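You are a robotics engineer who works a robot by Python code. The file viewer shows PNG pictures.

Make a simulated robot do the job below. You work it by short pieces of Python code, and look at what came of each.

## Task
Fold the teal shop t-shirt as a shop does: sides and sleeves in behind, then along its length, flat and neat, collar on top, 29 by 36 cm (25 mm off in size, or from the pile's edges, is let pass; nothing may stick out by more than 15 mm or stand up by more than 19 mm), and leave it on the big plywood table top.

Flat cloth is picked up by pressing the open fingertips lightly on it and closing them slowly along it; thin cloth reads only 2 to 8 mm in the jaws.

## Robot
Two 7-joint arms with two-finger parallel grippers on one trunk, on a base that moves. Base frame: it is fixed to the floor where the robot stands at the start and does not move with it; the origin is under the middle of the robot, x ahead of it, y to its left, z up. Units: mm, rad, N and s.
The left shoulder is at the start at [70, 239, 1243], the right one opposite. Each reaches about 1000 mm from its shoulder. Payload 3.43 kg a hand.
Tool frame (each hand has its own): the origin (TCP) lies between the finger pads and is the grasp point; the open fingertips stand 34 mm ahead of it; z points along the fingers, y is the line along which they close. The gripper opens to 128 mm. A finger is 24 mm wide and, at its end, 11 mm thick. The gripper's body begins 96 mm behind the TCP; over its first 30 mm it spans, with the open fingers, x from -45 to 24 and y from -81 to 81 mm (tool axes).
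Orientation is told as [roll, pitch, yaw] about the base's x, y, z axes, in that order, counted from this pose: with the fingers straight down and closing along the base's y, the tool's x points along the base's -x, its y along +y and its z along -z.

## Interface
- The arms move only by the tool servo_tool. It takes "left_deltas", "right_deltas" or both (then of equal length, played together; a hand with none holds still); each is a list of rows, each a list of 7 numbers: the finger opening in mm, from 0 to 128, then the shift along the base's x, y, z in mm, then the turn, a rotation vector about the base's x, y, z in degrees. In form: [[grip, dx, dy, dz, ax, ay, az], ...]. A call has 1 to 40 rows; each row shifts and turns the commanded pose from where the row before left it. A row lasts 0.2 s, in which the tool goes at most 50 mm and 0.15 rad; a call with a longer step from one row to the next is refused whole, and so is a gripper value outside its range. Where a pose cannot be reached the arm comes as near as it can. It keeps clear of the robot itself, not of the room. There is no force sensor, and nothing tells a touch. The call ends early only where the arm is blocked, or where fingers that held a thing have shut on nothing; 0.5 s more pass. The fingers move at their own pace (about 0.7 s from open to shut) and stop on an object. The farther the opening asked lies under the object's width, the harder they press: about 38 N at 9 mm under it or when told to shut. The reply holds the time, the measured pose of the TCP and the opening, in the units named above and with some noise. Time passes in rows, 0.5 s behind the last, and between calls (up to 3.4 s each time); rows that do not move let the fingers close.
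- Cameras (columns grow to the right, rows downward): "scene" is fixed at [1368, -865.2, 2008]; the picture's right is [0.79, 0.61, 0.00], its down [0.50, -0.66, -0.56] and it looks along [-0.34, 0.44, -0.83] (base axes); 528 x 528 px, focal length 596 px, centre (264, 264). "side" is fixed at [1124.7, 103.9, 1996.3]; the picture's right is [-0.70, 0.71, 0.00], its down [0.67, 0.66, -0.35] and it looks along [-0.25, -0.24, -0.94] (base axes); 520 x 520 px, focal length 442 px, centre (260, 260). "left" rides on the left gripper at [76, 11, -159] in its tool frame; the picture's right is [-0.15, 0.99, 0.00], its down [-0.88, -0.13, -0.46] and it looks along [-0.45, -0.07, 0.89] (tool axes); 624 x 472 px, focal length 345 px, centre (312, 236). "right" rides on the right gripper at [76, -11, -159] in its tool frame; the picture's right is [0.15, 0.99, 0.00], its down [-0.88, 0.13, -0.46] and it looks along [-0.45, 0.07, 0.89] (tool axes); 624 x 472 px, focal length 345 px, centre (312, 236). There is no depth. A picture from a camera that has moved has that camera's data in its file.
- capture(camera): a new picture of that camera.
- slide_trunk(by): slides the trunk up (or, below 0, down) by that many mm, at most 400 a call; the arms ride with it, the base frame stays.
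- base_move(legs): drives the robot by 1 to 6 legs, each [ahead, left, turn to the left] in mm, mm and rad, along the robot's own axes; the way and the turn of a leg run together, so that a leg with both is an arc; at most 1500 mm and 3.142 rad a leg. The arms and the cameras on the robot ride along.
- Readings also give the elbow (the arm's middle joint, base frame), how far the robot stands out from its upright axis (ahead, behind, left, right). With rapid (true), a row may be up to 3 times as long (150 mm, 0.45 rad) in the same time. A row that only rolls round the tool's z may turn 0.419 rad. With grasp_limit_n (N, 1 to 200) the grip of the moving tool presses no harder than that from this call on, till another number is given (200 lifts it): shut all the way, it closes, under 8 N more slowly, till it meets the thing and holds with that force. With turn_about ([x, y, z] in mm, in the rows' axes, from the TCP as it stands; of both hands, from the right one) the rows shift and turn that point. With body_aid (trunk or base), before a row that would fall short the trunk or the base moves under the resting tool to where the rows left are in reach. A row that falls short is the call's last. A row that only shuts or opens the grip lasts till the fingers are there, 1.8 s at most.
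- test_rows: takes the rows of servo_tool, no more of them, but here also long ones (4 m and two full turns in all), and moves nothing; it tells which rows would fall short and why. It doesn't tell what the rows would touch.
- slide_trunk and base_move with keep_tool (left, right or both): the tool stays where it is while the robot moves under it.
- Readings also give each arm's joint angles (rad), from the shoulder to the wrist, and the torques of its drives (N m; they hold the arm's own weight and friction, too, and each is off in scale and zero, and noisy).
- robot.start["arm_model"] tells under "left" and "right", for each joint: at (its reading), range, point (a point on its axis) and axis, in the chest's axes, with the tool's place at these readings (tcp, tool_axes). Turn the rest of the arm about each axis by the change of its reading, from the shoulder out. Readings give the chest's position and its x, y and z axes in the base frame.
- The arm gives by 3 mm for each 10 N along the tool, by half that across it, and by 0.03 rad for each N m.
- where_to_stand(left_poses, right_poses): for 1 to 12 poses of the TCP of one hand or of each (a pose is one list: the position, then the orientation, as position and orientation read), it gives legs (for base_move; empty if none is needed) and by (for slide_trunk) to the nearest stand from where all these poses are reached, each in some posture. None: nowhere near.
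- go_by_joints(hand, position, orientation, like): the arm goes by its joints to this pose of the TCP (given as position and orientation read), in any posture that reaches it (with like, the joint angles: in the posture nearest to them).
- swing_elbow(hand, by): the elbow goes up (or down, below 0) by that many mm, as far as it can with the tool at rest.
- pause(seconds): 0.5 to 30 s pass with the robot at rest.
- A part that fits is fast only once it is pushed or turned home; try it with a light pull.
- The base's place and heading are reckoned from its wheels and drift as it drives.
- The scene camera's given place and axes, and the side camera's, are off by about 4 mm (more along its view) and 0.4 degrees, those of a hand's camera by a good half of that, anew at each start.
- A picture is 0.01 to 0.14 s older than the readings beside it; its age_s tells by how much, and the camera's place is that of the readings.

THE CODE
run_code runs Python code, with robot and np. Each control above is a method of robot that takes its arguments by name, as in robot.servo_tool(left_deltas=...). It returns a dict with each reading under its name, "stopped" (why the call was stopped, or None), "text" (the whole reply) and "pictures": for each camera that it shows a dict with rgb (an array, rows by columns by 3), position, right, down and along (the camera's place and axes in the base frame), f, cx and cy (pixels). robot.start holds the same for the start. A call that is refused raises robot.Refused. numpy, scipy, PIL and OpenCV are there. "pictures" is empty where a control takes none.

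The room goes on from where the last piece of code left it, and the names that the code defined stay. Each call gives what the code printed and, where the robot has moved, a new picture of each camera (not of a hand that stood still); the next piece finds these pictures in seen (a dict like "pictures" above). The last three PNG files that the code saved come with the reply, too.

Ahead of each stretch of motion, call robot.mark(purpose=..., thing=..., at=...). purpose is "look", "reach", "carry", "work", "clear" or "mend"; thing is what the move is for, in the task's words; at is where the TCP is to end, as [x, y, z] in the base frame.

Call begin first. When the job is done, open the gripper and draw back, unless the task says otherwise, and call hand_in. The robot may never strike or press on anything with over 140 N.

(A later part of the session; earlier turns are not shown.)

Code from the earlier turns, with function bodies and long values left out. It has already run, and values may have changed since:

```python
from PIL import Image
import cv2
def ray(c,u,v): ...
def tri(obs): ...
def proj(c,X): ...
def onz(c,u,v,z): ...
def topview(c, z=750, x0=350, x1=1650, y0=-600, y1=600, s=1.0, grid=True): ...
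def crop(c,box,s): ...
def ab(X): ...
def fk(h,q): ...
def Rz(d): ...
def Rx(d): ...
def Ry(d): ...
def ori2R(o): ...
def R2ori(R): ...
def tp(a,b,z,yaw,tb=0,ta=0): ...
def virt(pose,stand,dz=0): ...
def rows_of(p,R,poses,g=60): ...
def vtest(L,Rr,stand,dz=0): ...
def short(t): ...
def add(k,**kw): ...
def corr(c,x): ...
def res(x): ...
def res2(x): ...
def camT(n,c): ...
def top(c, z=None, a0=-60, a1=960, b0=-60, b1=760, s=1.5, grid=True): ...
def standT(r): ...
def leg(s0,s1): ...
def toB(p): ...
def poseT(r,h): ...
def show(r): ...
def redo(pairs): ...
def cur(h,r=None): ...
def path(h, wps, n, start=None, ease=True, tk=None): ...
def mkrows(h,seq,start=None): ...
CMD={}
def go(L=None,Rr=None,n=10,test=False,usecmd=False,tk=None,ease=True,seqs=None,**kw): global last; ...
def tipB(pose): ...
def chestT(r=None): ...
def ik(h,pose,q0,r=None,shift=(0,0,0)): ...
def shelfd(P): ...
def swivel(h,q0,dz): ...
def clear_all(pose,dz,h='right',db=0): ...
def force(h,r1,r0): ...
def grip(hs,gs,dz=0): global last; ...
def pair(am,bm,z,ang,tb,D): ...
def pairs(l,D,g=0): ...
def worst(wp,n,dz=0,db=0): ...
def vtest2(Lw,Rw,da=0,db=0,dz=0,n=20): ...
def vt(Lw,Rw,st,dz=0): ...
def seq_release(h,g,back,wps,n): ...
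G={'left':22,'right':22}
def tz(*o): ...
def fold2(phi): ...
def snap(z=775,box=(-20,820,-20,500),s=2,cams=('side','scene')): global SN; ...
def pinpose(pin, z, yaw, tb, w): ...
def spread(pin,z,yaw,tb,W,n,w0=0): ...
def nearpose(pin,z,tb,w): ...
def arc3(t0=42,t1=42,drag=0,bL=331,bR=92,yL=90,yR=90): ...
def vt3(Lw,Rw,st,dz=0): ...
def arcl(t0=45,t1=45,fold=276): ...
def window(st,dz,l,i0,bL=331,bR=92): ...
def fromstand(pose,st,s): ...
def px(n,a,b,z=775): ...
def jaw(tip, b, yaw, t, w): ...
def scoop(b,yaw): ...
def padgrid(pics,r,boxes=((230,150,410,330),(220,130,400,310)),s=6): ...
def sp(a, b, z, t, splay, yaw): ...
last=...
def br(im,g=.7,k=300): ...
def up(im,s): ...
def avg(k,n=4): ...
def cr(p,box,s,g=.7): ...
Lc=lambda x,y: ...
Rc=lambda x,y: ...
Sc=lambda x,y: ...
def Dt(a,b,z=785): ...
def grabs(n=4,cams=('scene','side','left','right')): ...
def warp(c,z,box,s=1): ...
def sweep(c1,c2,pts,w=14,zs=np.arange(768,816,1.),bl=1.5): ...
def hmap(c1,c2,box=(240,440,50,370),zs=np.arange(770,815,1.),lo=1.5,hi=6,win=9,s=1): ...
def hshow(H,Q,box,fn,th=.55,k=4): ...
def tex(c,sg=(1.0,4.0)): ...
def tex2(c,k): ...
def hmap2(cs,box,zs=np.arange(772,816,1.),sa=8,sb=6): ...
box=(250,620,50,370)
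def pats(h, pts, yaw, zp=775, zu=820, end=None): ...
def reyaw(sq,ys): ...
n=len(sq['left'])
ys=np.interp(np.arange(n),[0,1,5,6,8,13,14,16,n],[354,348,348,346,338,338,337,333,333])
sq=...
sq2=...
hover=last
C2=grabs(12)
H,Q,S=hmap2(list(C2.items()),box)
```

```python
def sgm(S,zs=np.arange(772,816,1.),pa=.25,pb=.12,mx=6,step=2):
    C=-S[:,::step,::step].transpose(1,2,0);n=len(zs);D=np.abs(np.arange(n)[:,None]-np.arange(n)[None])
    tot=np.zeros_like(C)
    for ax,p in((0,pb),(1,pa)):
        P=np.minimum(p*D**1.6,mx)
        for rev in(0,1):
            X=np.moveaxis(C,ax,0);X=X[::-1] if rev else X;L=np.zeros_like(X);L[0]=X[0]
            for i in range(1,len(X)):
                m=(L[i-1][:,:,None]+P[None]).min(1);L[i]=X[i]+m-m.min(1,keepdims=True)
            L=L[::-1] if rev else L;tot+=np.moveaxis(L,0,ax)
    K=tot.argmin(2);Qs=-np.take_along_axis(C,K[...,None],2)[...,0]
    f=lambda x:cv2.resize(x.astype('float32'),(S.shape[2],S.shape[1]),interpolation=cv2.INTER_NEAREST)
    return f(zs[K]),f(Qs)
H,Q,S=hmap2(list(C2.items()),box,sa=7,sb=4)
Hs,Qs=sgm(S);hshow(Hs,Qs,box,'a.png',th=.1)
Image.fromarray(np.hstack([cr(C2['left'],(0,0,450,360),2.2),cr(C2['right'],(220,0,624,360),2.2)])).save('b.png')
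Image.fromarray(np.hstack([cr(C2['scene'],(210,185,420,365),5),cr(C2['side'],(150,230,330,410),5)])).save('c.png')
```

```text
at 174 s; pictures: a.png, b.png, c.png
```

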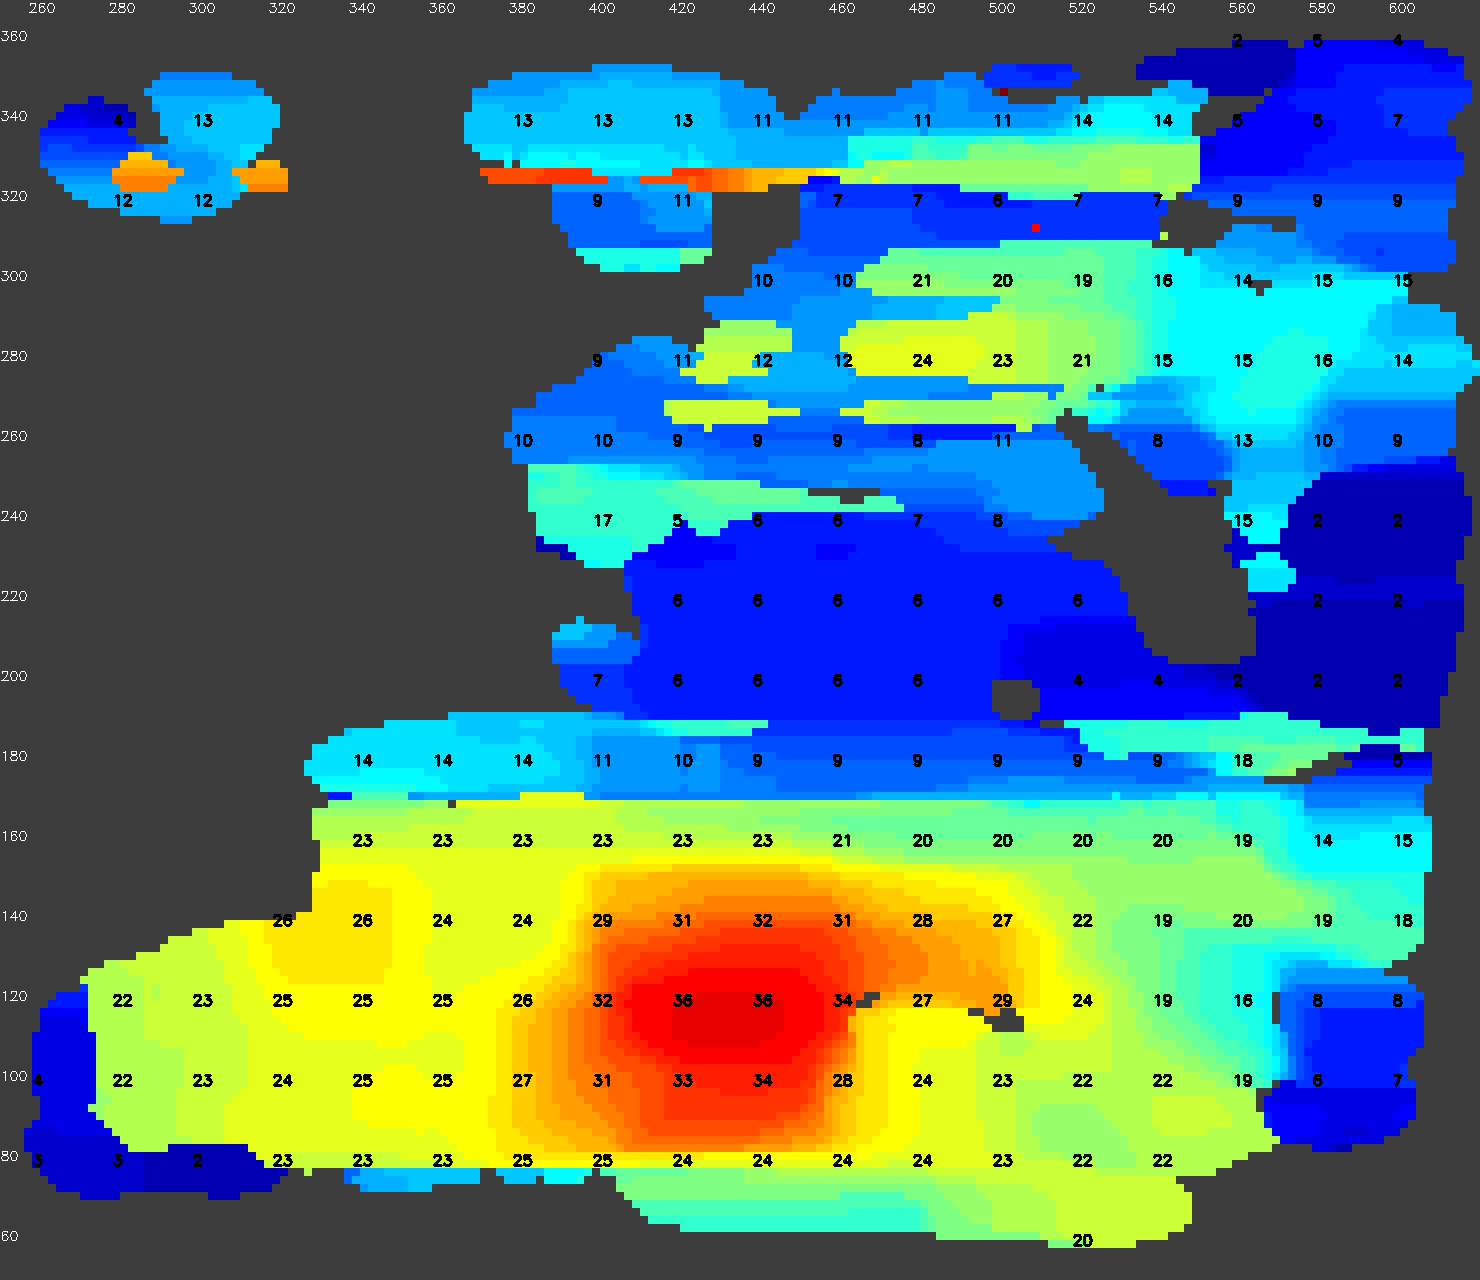

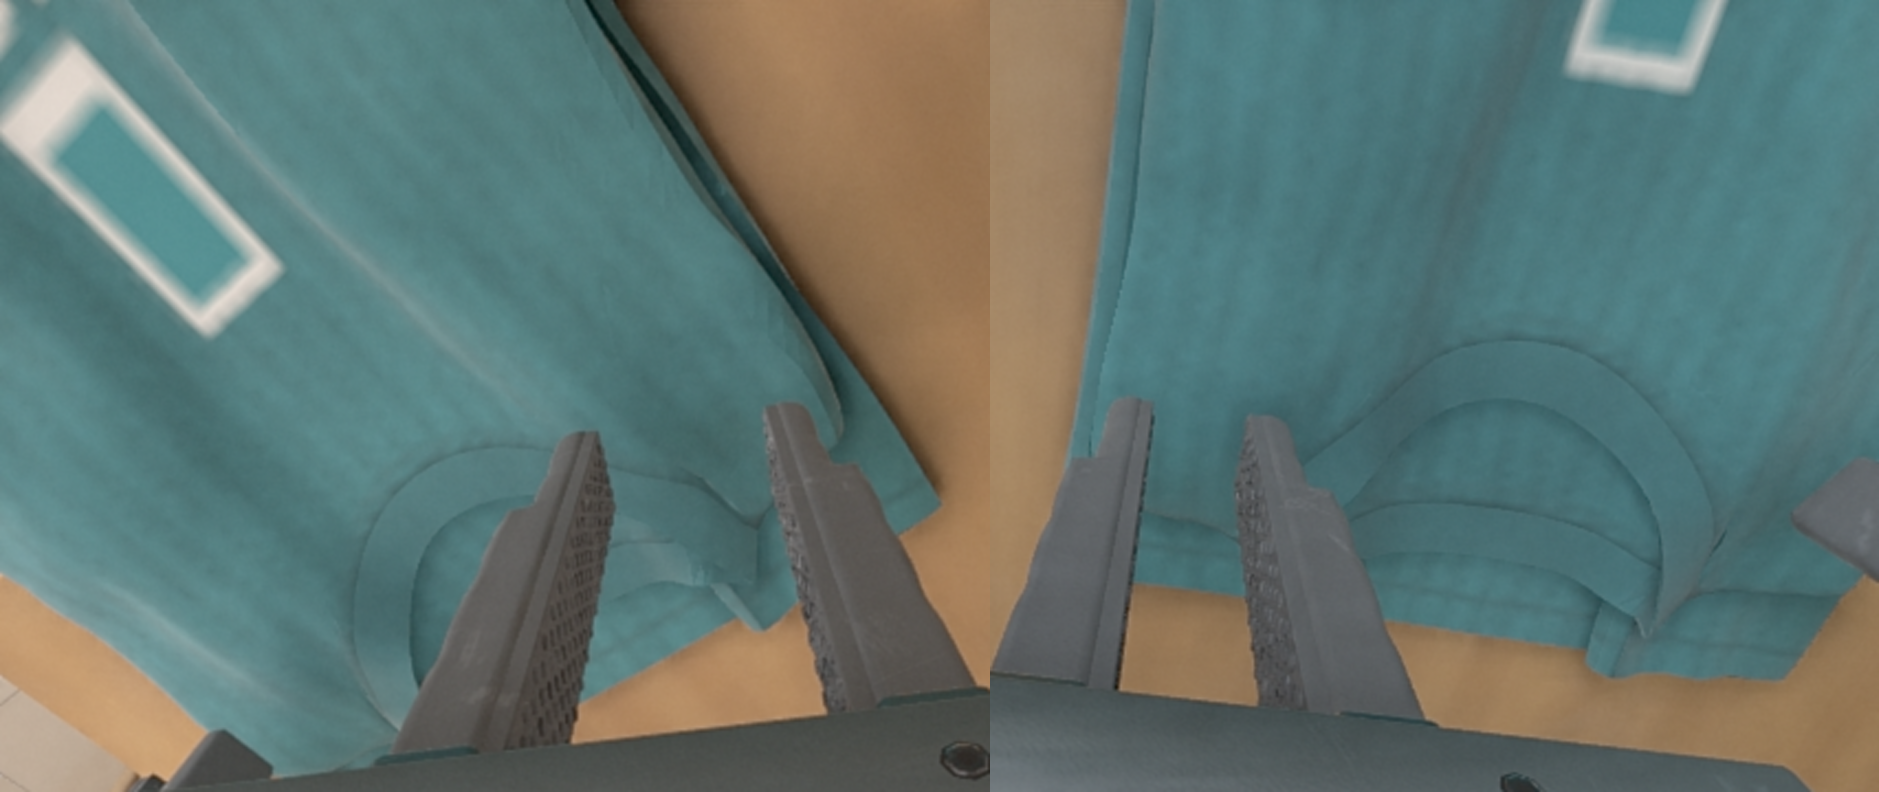

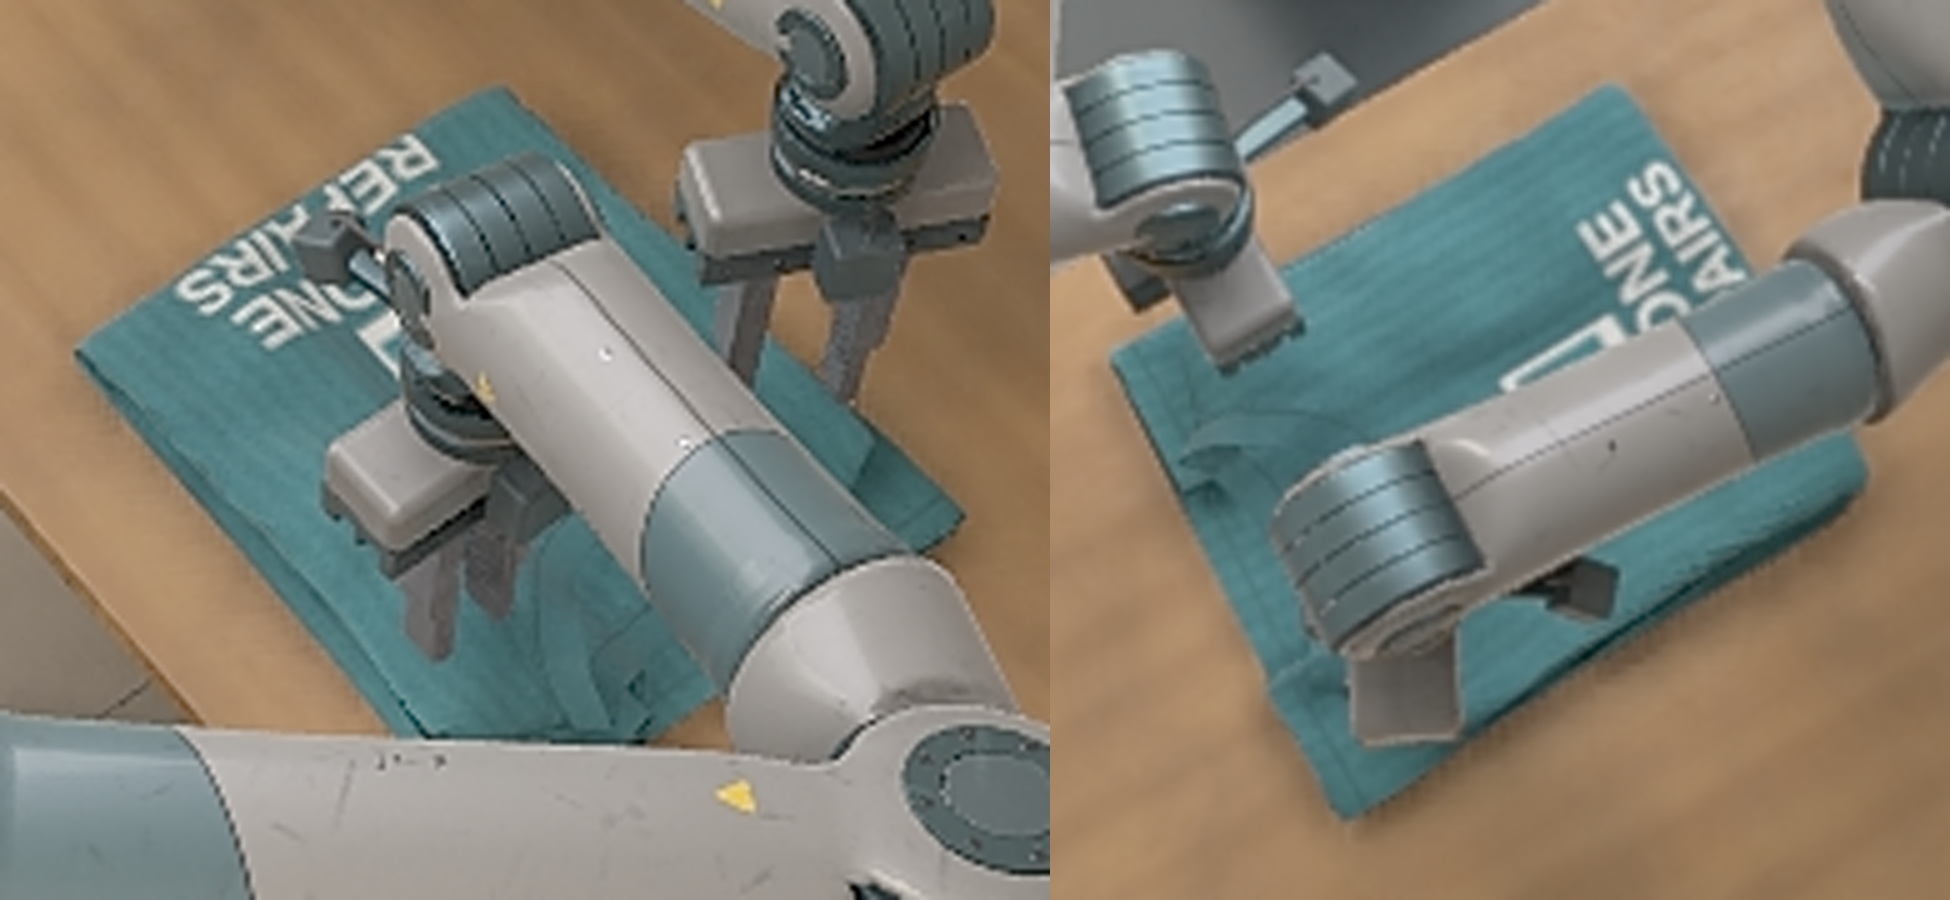

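```python
def tv(c,z,bx,s=4,g=.7):
    d=dict(c);d['rgb']=(255*(c['rgb']/255)**g).clip(0,255);return top(d,z=z,a0=bx[0],a1=bx[1],b0=bx[2],b1=bx[3],s=s)
bx=(240,630,270,380)
Image.fromarray(np.vstack([tv(C2[k],795,bx) for k in('side','scene','left','right')])).save('a.png')
bx=(240,630,45,185)
Image.fromarray(np.vstack([tv(C2[k],795,bx) for k in('side','scene','right')])).save('b.png')
```

```text
at 174 s; pictures: a.png, b.png
```

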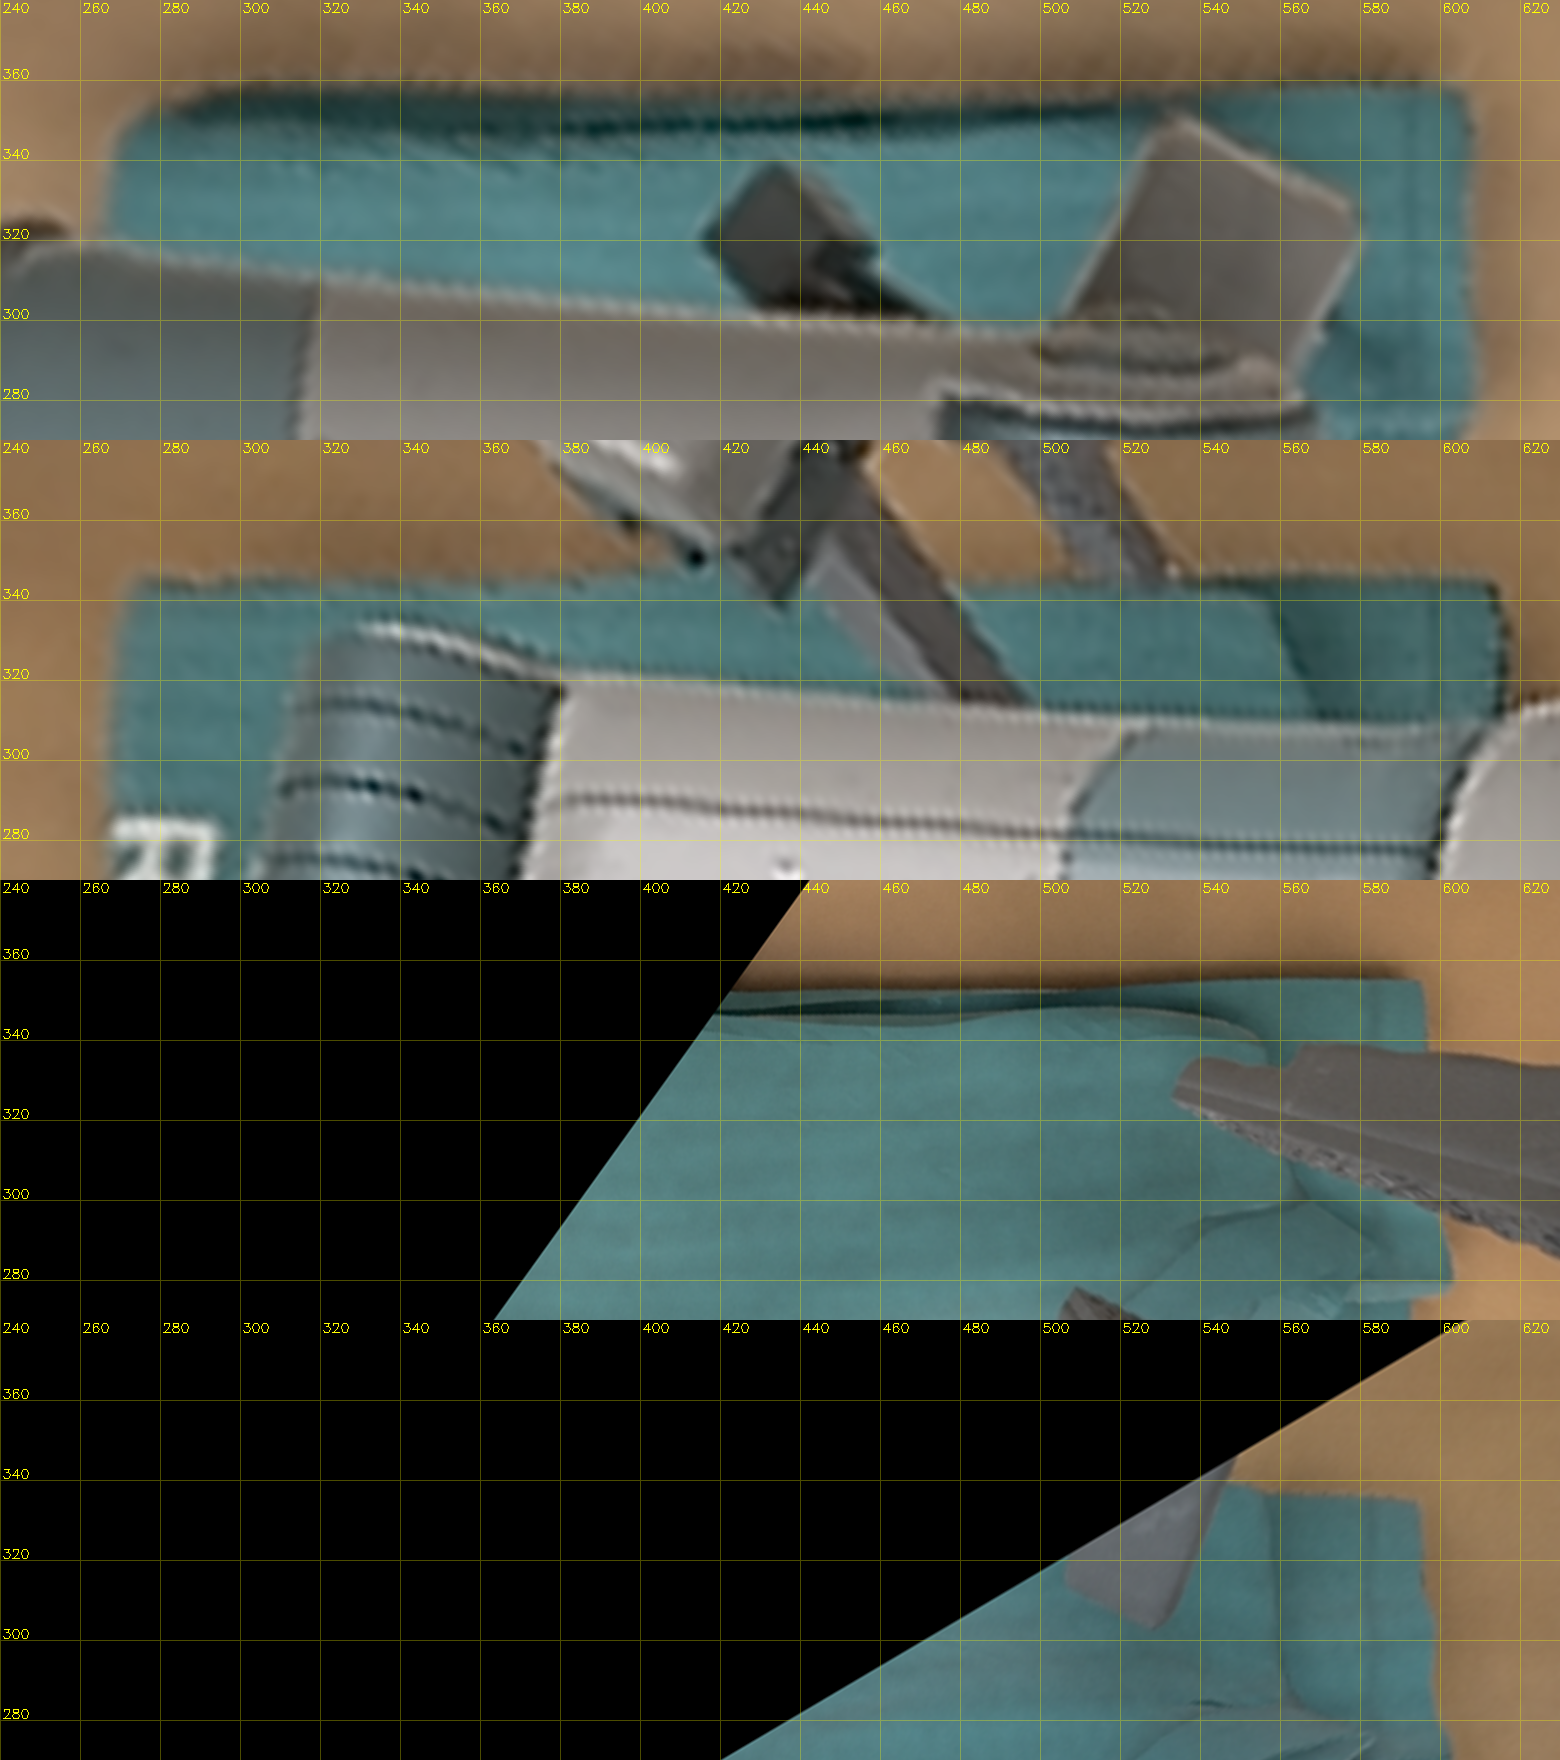

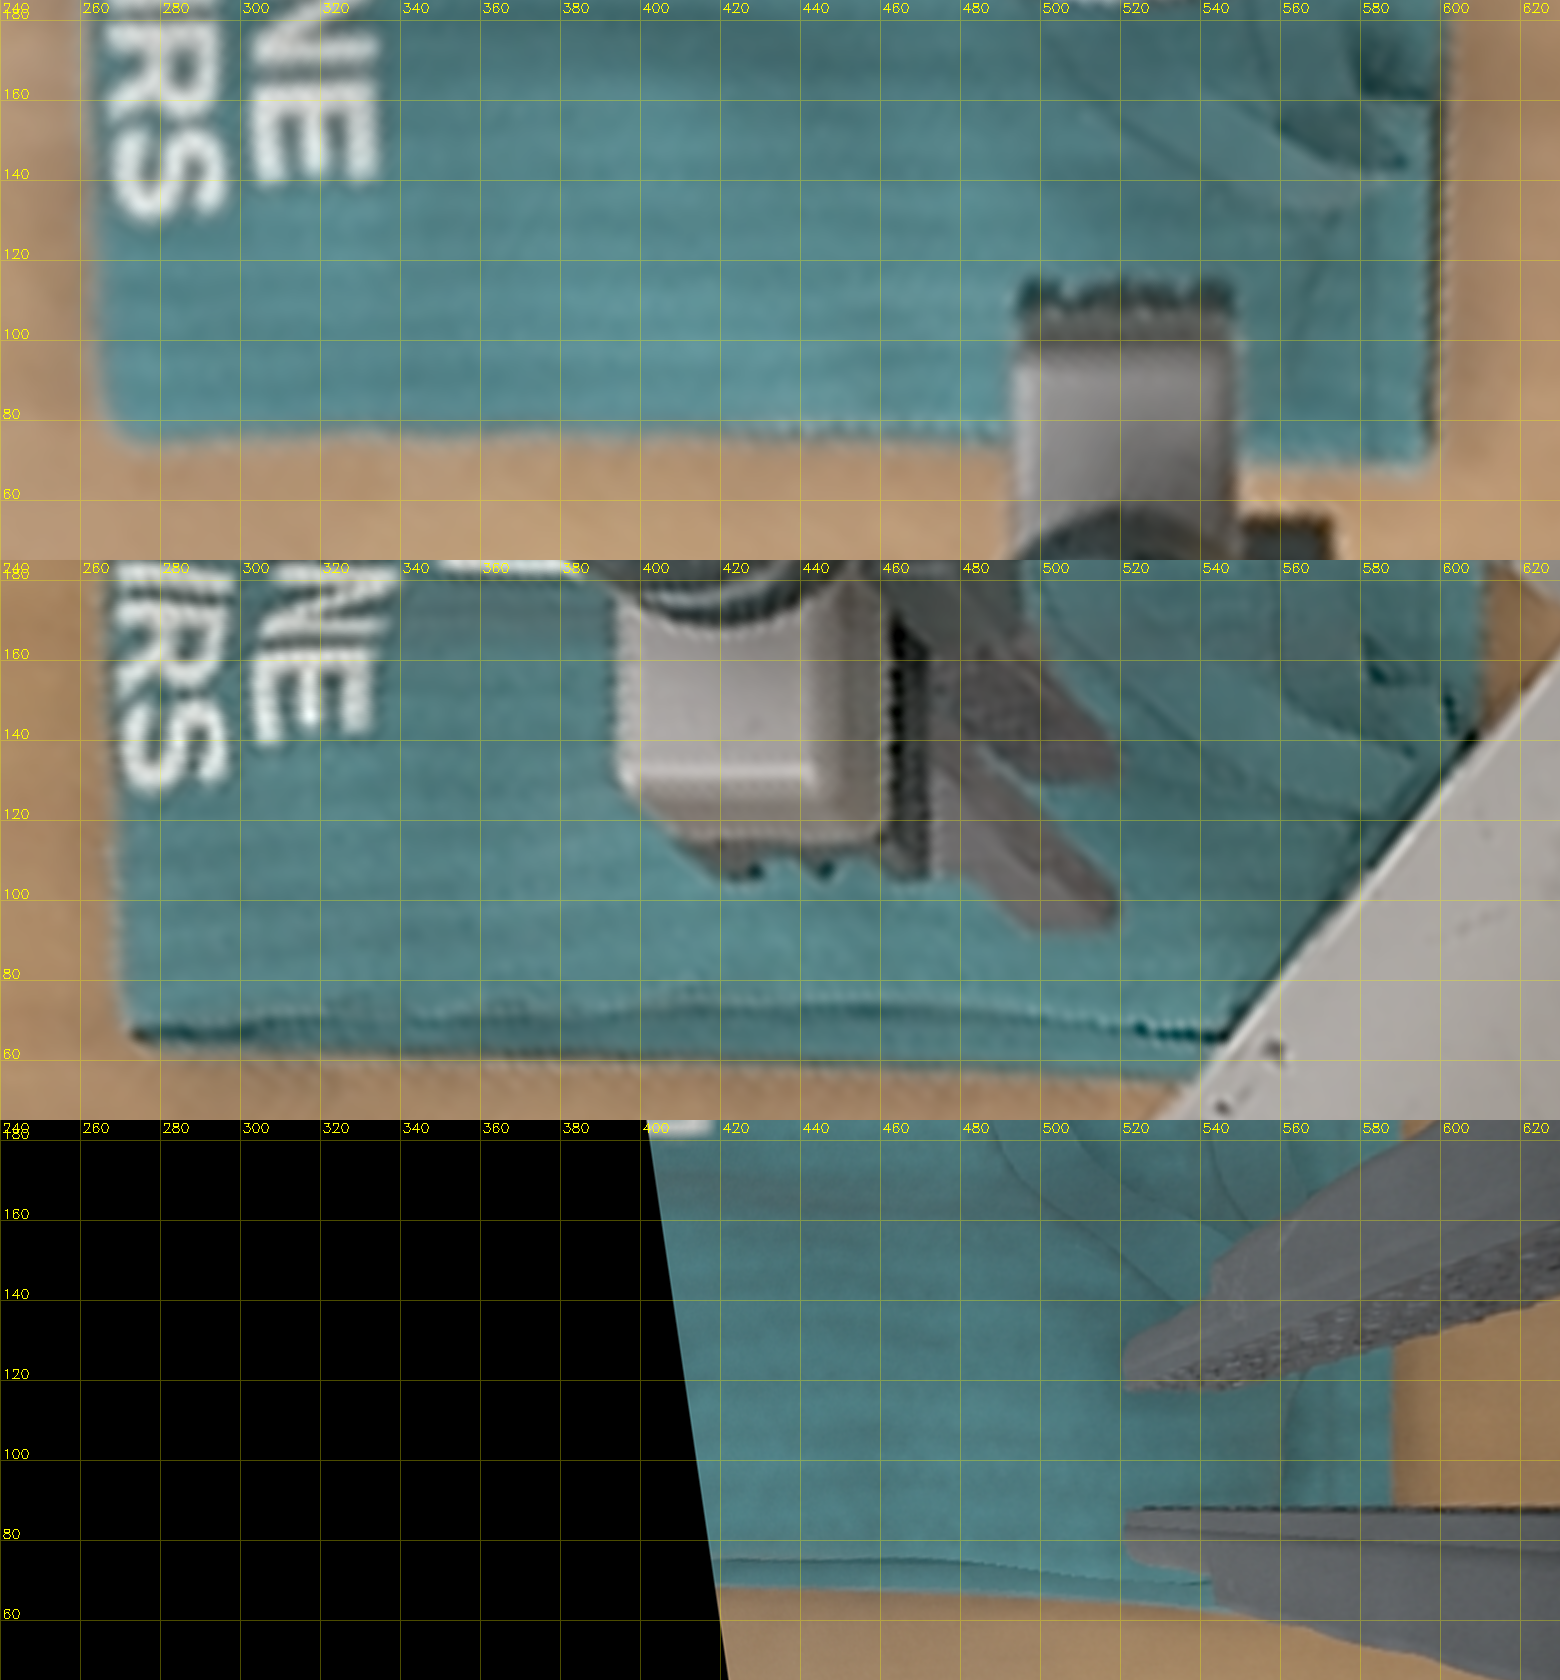

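```python
def pats2(h,pts,yaw,zp=772,zu=818,dwell=2,end=None):
    p,R=CMD[h];t=p+34*R[:,2];out=[];prev=np.r_[t,G[h]]
    for a,b,g in pts:
        n=np.array([a,b,0,g],float)
        if prev[2]<800: prof=[(0,790),(.08,809),(.5,zu),(.92,811),(1,797),(1,784)]+[(1,zp)]*dwell
        else: prof=[(.15,prev[2]),(.5,prev[2]-2),(.85,prev[2]-8),(1,811),(1,797),(1,784)]+[(1,zp)]*dwell
        for f,z in prof:
            q=prev+(n-prev)*f;out.append((tp(q[0],q[1],z,yaw),g))
        prev=np.array([a,b,zp,g],float)
    if end is not None:
        n=np.array(list(end),float)
        for f,z in[(0,790),(.08,810),(.4,(820+end[2])/2),(.8,end[2]),(1,end[2])]:
            q=prev+(n-prev)*f;out.append((tp(q[0],q[1],z,yaw),prev[3]))
    return out
sq={'left':pats2('left',[(430,322.5,26),(400,322.5,26)],333,dwell=3),'right':pats2('right',[(455,120,24),(425,120,24)],0,dwell=3)}
go(seqs=sq,usecmd=True,test=True)
```

```text
test [(np.float64(32.6), np.float64(0.0)), (np.float64(24.4), np.float64(0.0))] every row is in reach
at 174 s; pictures: scene, side
```

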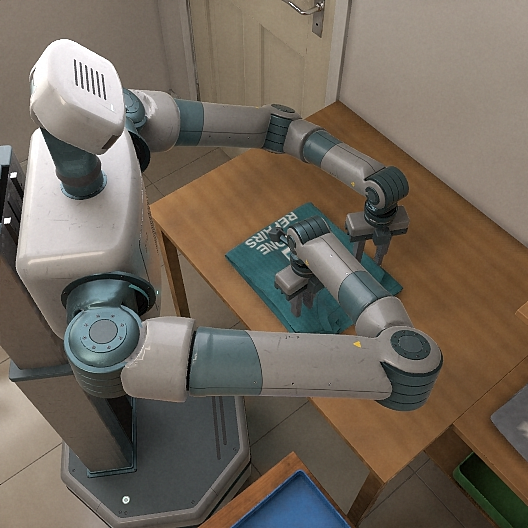

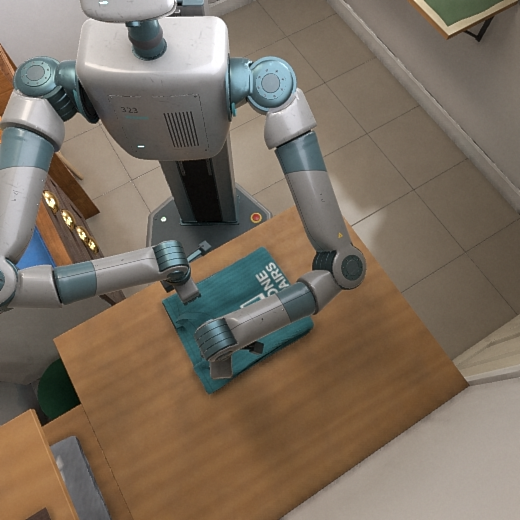

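```python
robot.mark(purpose='work',thing='teal t-shirt: press the two lumps flat',at=toB([425,120,806]))
go(seqs=sq,usecmd=True)
for h in('left','right'): print(h,force(h,last,hover).round(1))
```

```text
[(np.float64(32.6), np.float64(0.0)), (np.float64(24.4), np.float64(0.0))]
t 177.8 stopped None stand [ 325.3 -272.4   59.5] chest z 1233.3
left tip [402.2 321.6 780.8] z [ 0.001  0.002 -1.   ] gap 25.6 elbow [  69.  271. 1014.] q [0.838, 0.698, -1.037, 1.869, -2.089, 1.728, 2.606] tau [12.55, 3.44, 1.39, -1.76, -0.01, -0.24, -0.31]
right tip [426.  118.8 782. ] z [ 0.002  0.003 -1.   ] gap 23.8 elbow [ 745.   49. 1142.] q [1.379, -0.017, -1.901, 1.901, -1.869, 1.333, -0.115] tau [13.47, -0.99, 2.17, 0.23, -0.32, -0.52, -0.12]
left [ -6.   -1.5 -20. ]
right [ -5.8  -0.6 -25.8]
at 178 s; pictures: scene, right, left, side
```

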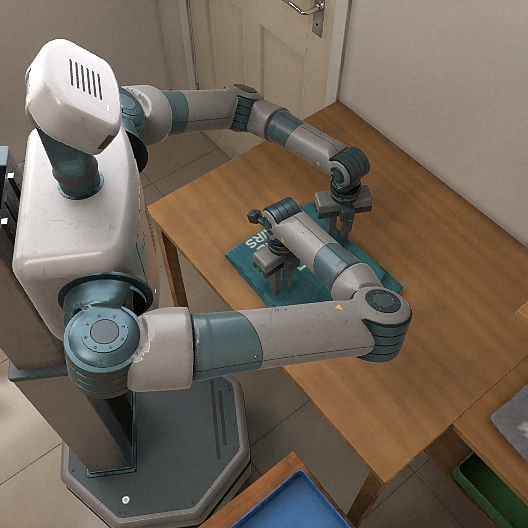

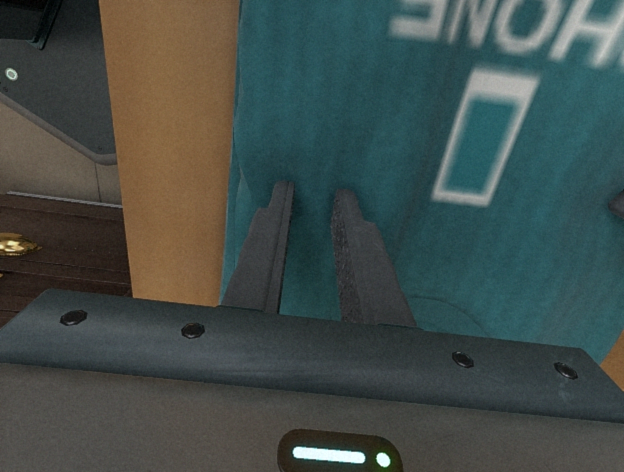

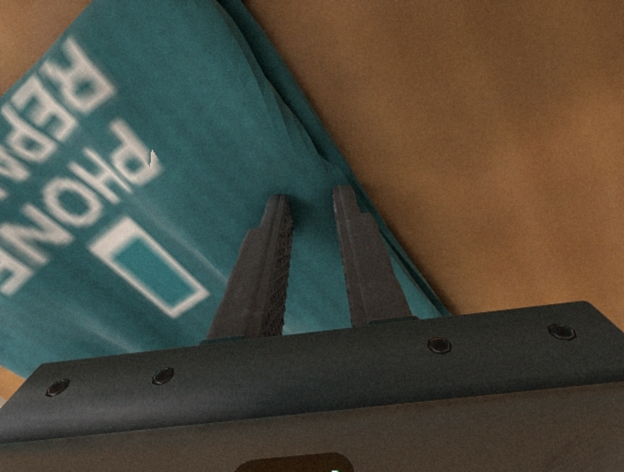

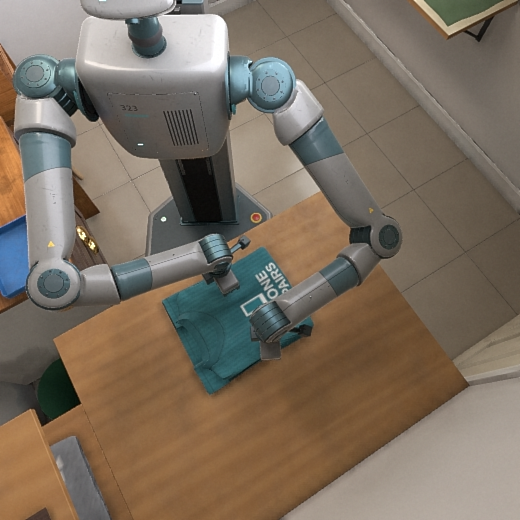

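```python
sq={'left':pats2('left',[(368,322.5,26)],333,dwell=3),'right':pats2('right',[(397,120,24)],0,dwell=3)}
W=[(0,790),(.03,812),(.2,842),(.5,870),(.85,888),(1,892)]
sq['left']+=[(tp(368+f*92,322.5,z,333),26) for f,z in W]
sq['right']+=[(tp(397+f*63,120-f*15,z,0),24) for f,z in W]
robot.mark(purpose='work',thing='teal t-shirt: press the two lumps flat',at=toB([460,105,926]))
go(seqs=sq,usecmd=True)
hover=last
C3=grabs(12)
H,Q,S=hmap2(list(C3.items()),box,sa=8,sb=5)
Hs,Qs=sgm(S,pa=.15,pb=.05);hshow(Hs,Qs,box,'a.png',th=.1);hshow(H,Q,box,'b.png',th=.2)
```

```text
[(np.float64(39.3), np.float64(0.0)), (np.float64(34.1), np.float64(0.0))]
t 181.4 stopped None stand [ 325.2 -272.4   59.5] chest z 1232.9
left tip [461.  321.4 893. ] z [-0.003 -0.002 -1.   ] gap 25.7 elbow [ 131.  315. 1089.] q [1.129, 0.614, -1.129, 1.862, -1.874, 1.834, 2.758] tau [23.74, 1.02, 8.13, -0.11, -0.21, -0.11, -0.33]
right tip [460.8 103.9 892.6] z [-0.002 -0.004 -1.   ] gap 24.1 elbow [ 788.   37. 1218.] q [1.55, 0.087, -1.752, 2.086, -1.681, 1.421, -0.094] tau [22.08, -0.25, 9.02, 0.89, -0.45, 0.15, 0.06]
at 181 s; pictures: scene, right, left, side, a.png, b.png
```

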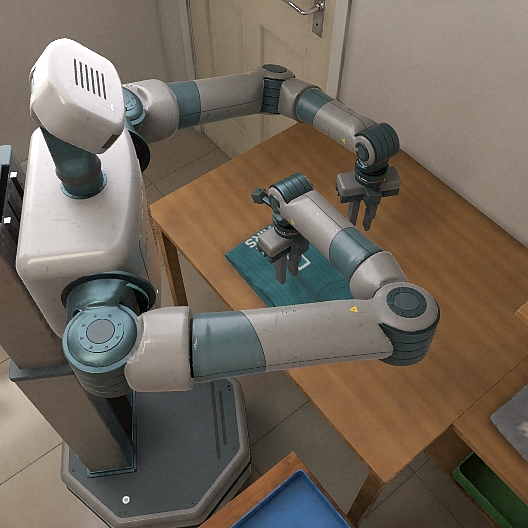

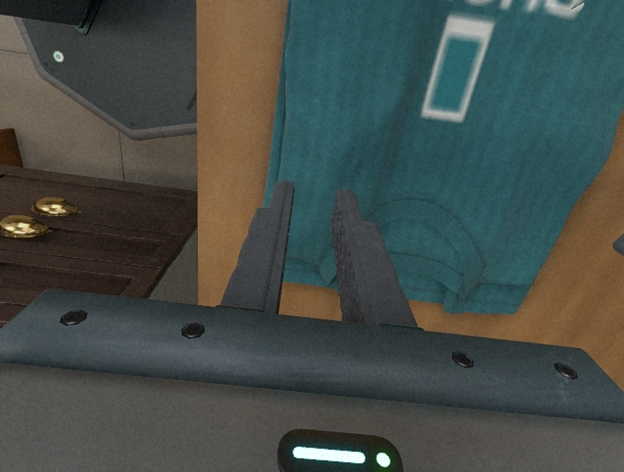

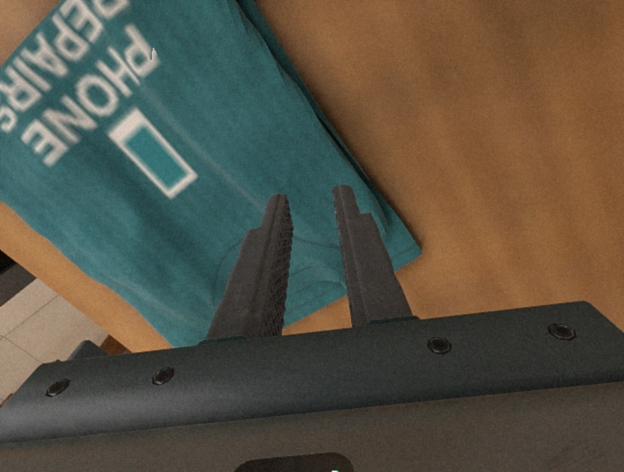

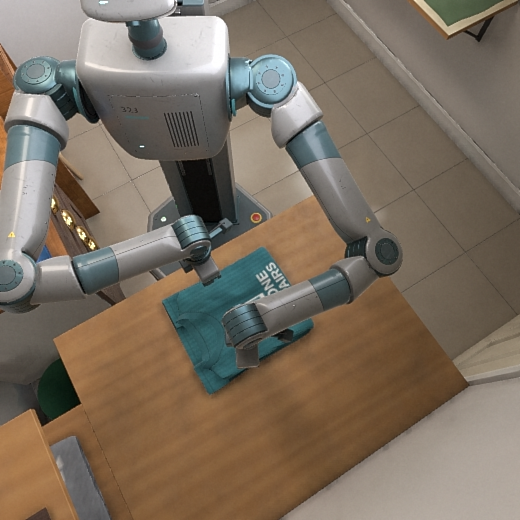

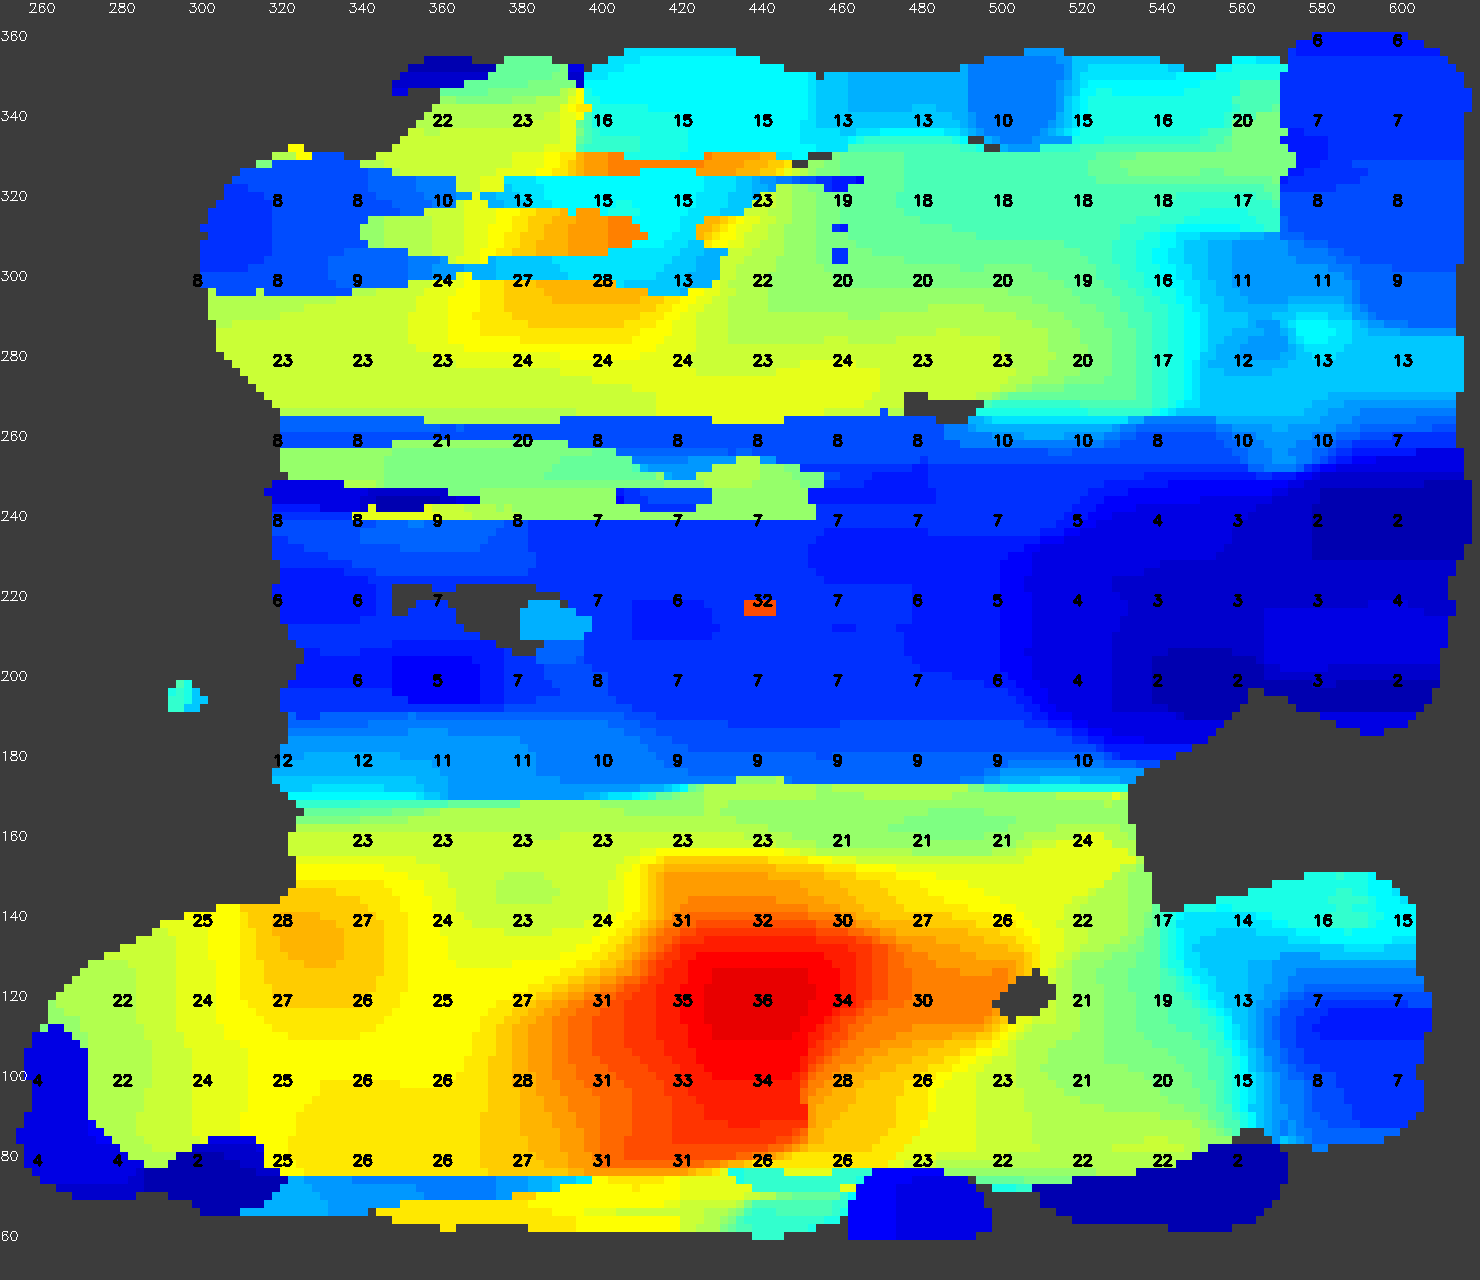

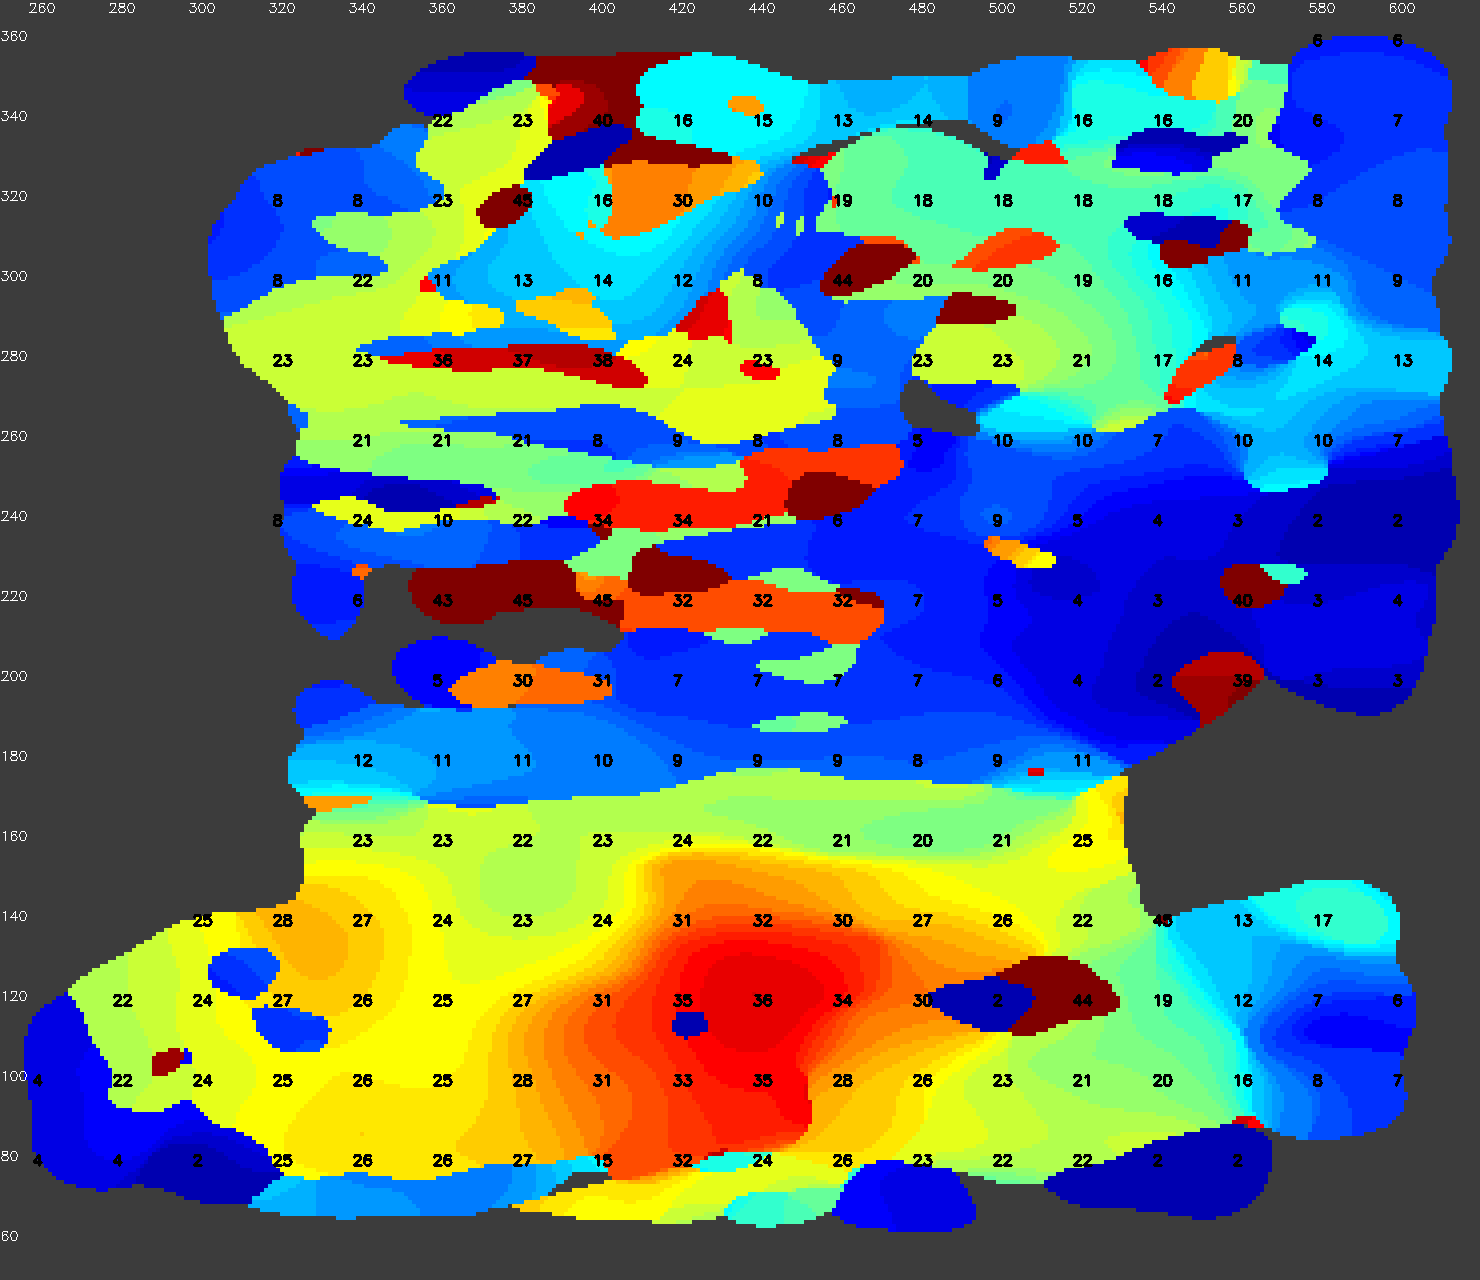

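```python
p,R=CMD['right'];t0=p+34*R[:,2]
def tilt(sq,tb): 
    return [(tp(*(p+34*R[:,2]),0,tb=tb),g) for (p,R),g in sq]
s1=[(tp(t0[0]+(452-t0[0])*f,t0[1]+(117-t0[1])*f,z,0),67) for f,z in[(.1,886),(.4,866),(.75,840),(1,816),(1,798),(1,784),(1,772),(1,772),(1,772)]]
s1+=[(tp(452-30*f,117,z,0),67) for f,z in[(0,790),(.08,809),(.5,818),(.92,811),(1,797),(1,784),(1,772),(1,772),(1,772)]]
go(seqs={'right':s1},usecmd=True,test=True)
robot.mark(purpose='work',thing='teal t-shirt: press the front lump flat',at=toB([422,117,806]))
go(seqs={'right':s1},usecmd=True)
print(force('right',last,hover).round(1))
C4p=grabs(8)
Image.fromarray(np.hstack([cr(C4p['right'],(170,0,560,330),2.4),cr(C4p['left'],(0,30,390,360),2.4)])).save('b.png')
```

```text
test [(np.float64(26.5), np.float64(0.0))] every row is in reach
[(np.float64(26.5), np.float64(0.0))]
t 185.3 stopped None stand [ 325.3 -272.4   59.5] chest z 1232.6
left tip [461.4 320.9 892.5] z [-0.001 -0.002 -1.   ] gap 25.7 elbow [ 131.  315. 1088.] q [1.127, 0.614, -1.129, 1.862, -1.876, 1.831, 2.756] tau [23.94, 1.41, 8.01, -0.45, -0.12, -0.05, -0.32]
right tip [422.2 116.6 777.9] z [-0.002  0.007 -1.   ] gap 66.8 elbow [ 743.   48. 1136.] q [1.367, -0.019, -1.901, 1.913, -1.892, 1.34, -0.098] tau [17.19, -0.61, 4.41, 1.09, -0.39, -0.11, 0.04]
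[ -1.6  -2.2 -12.6]
at 188 s; pictures: scene, right, side, b.png
```

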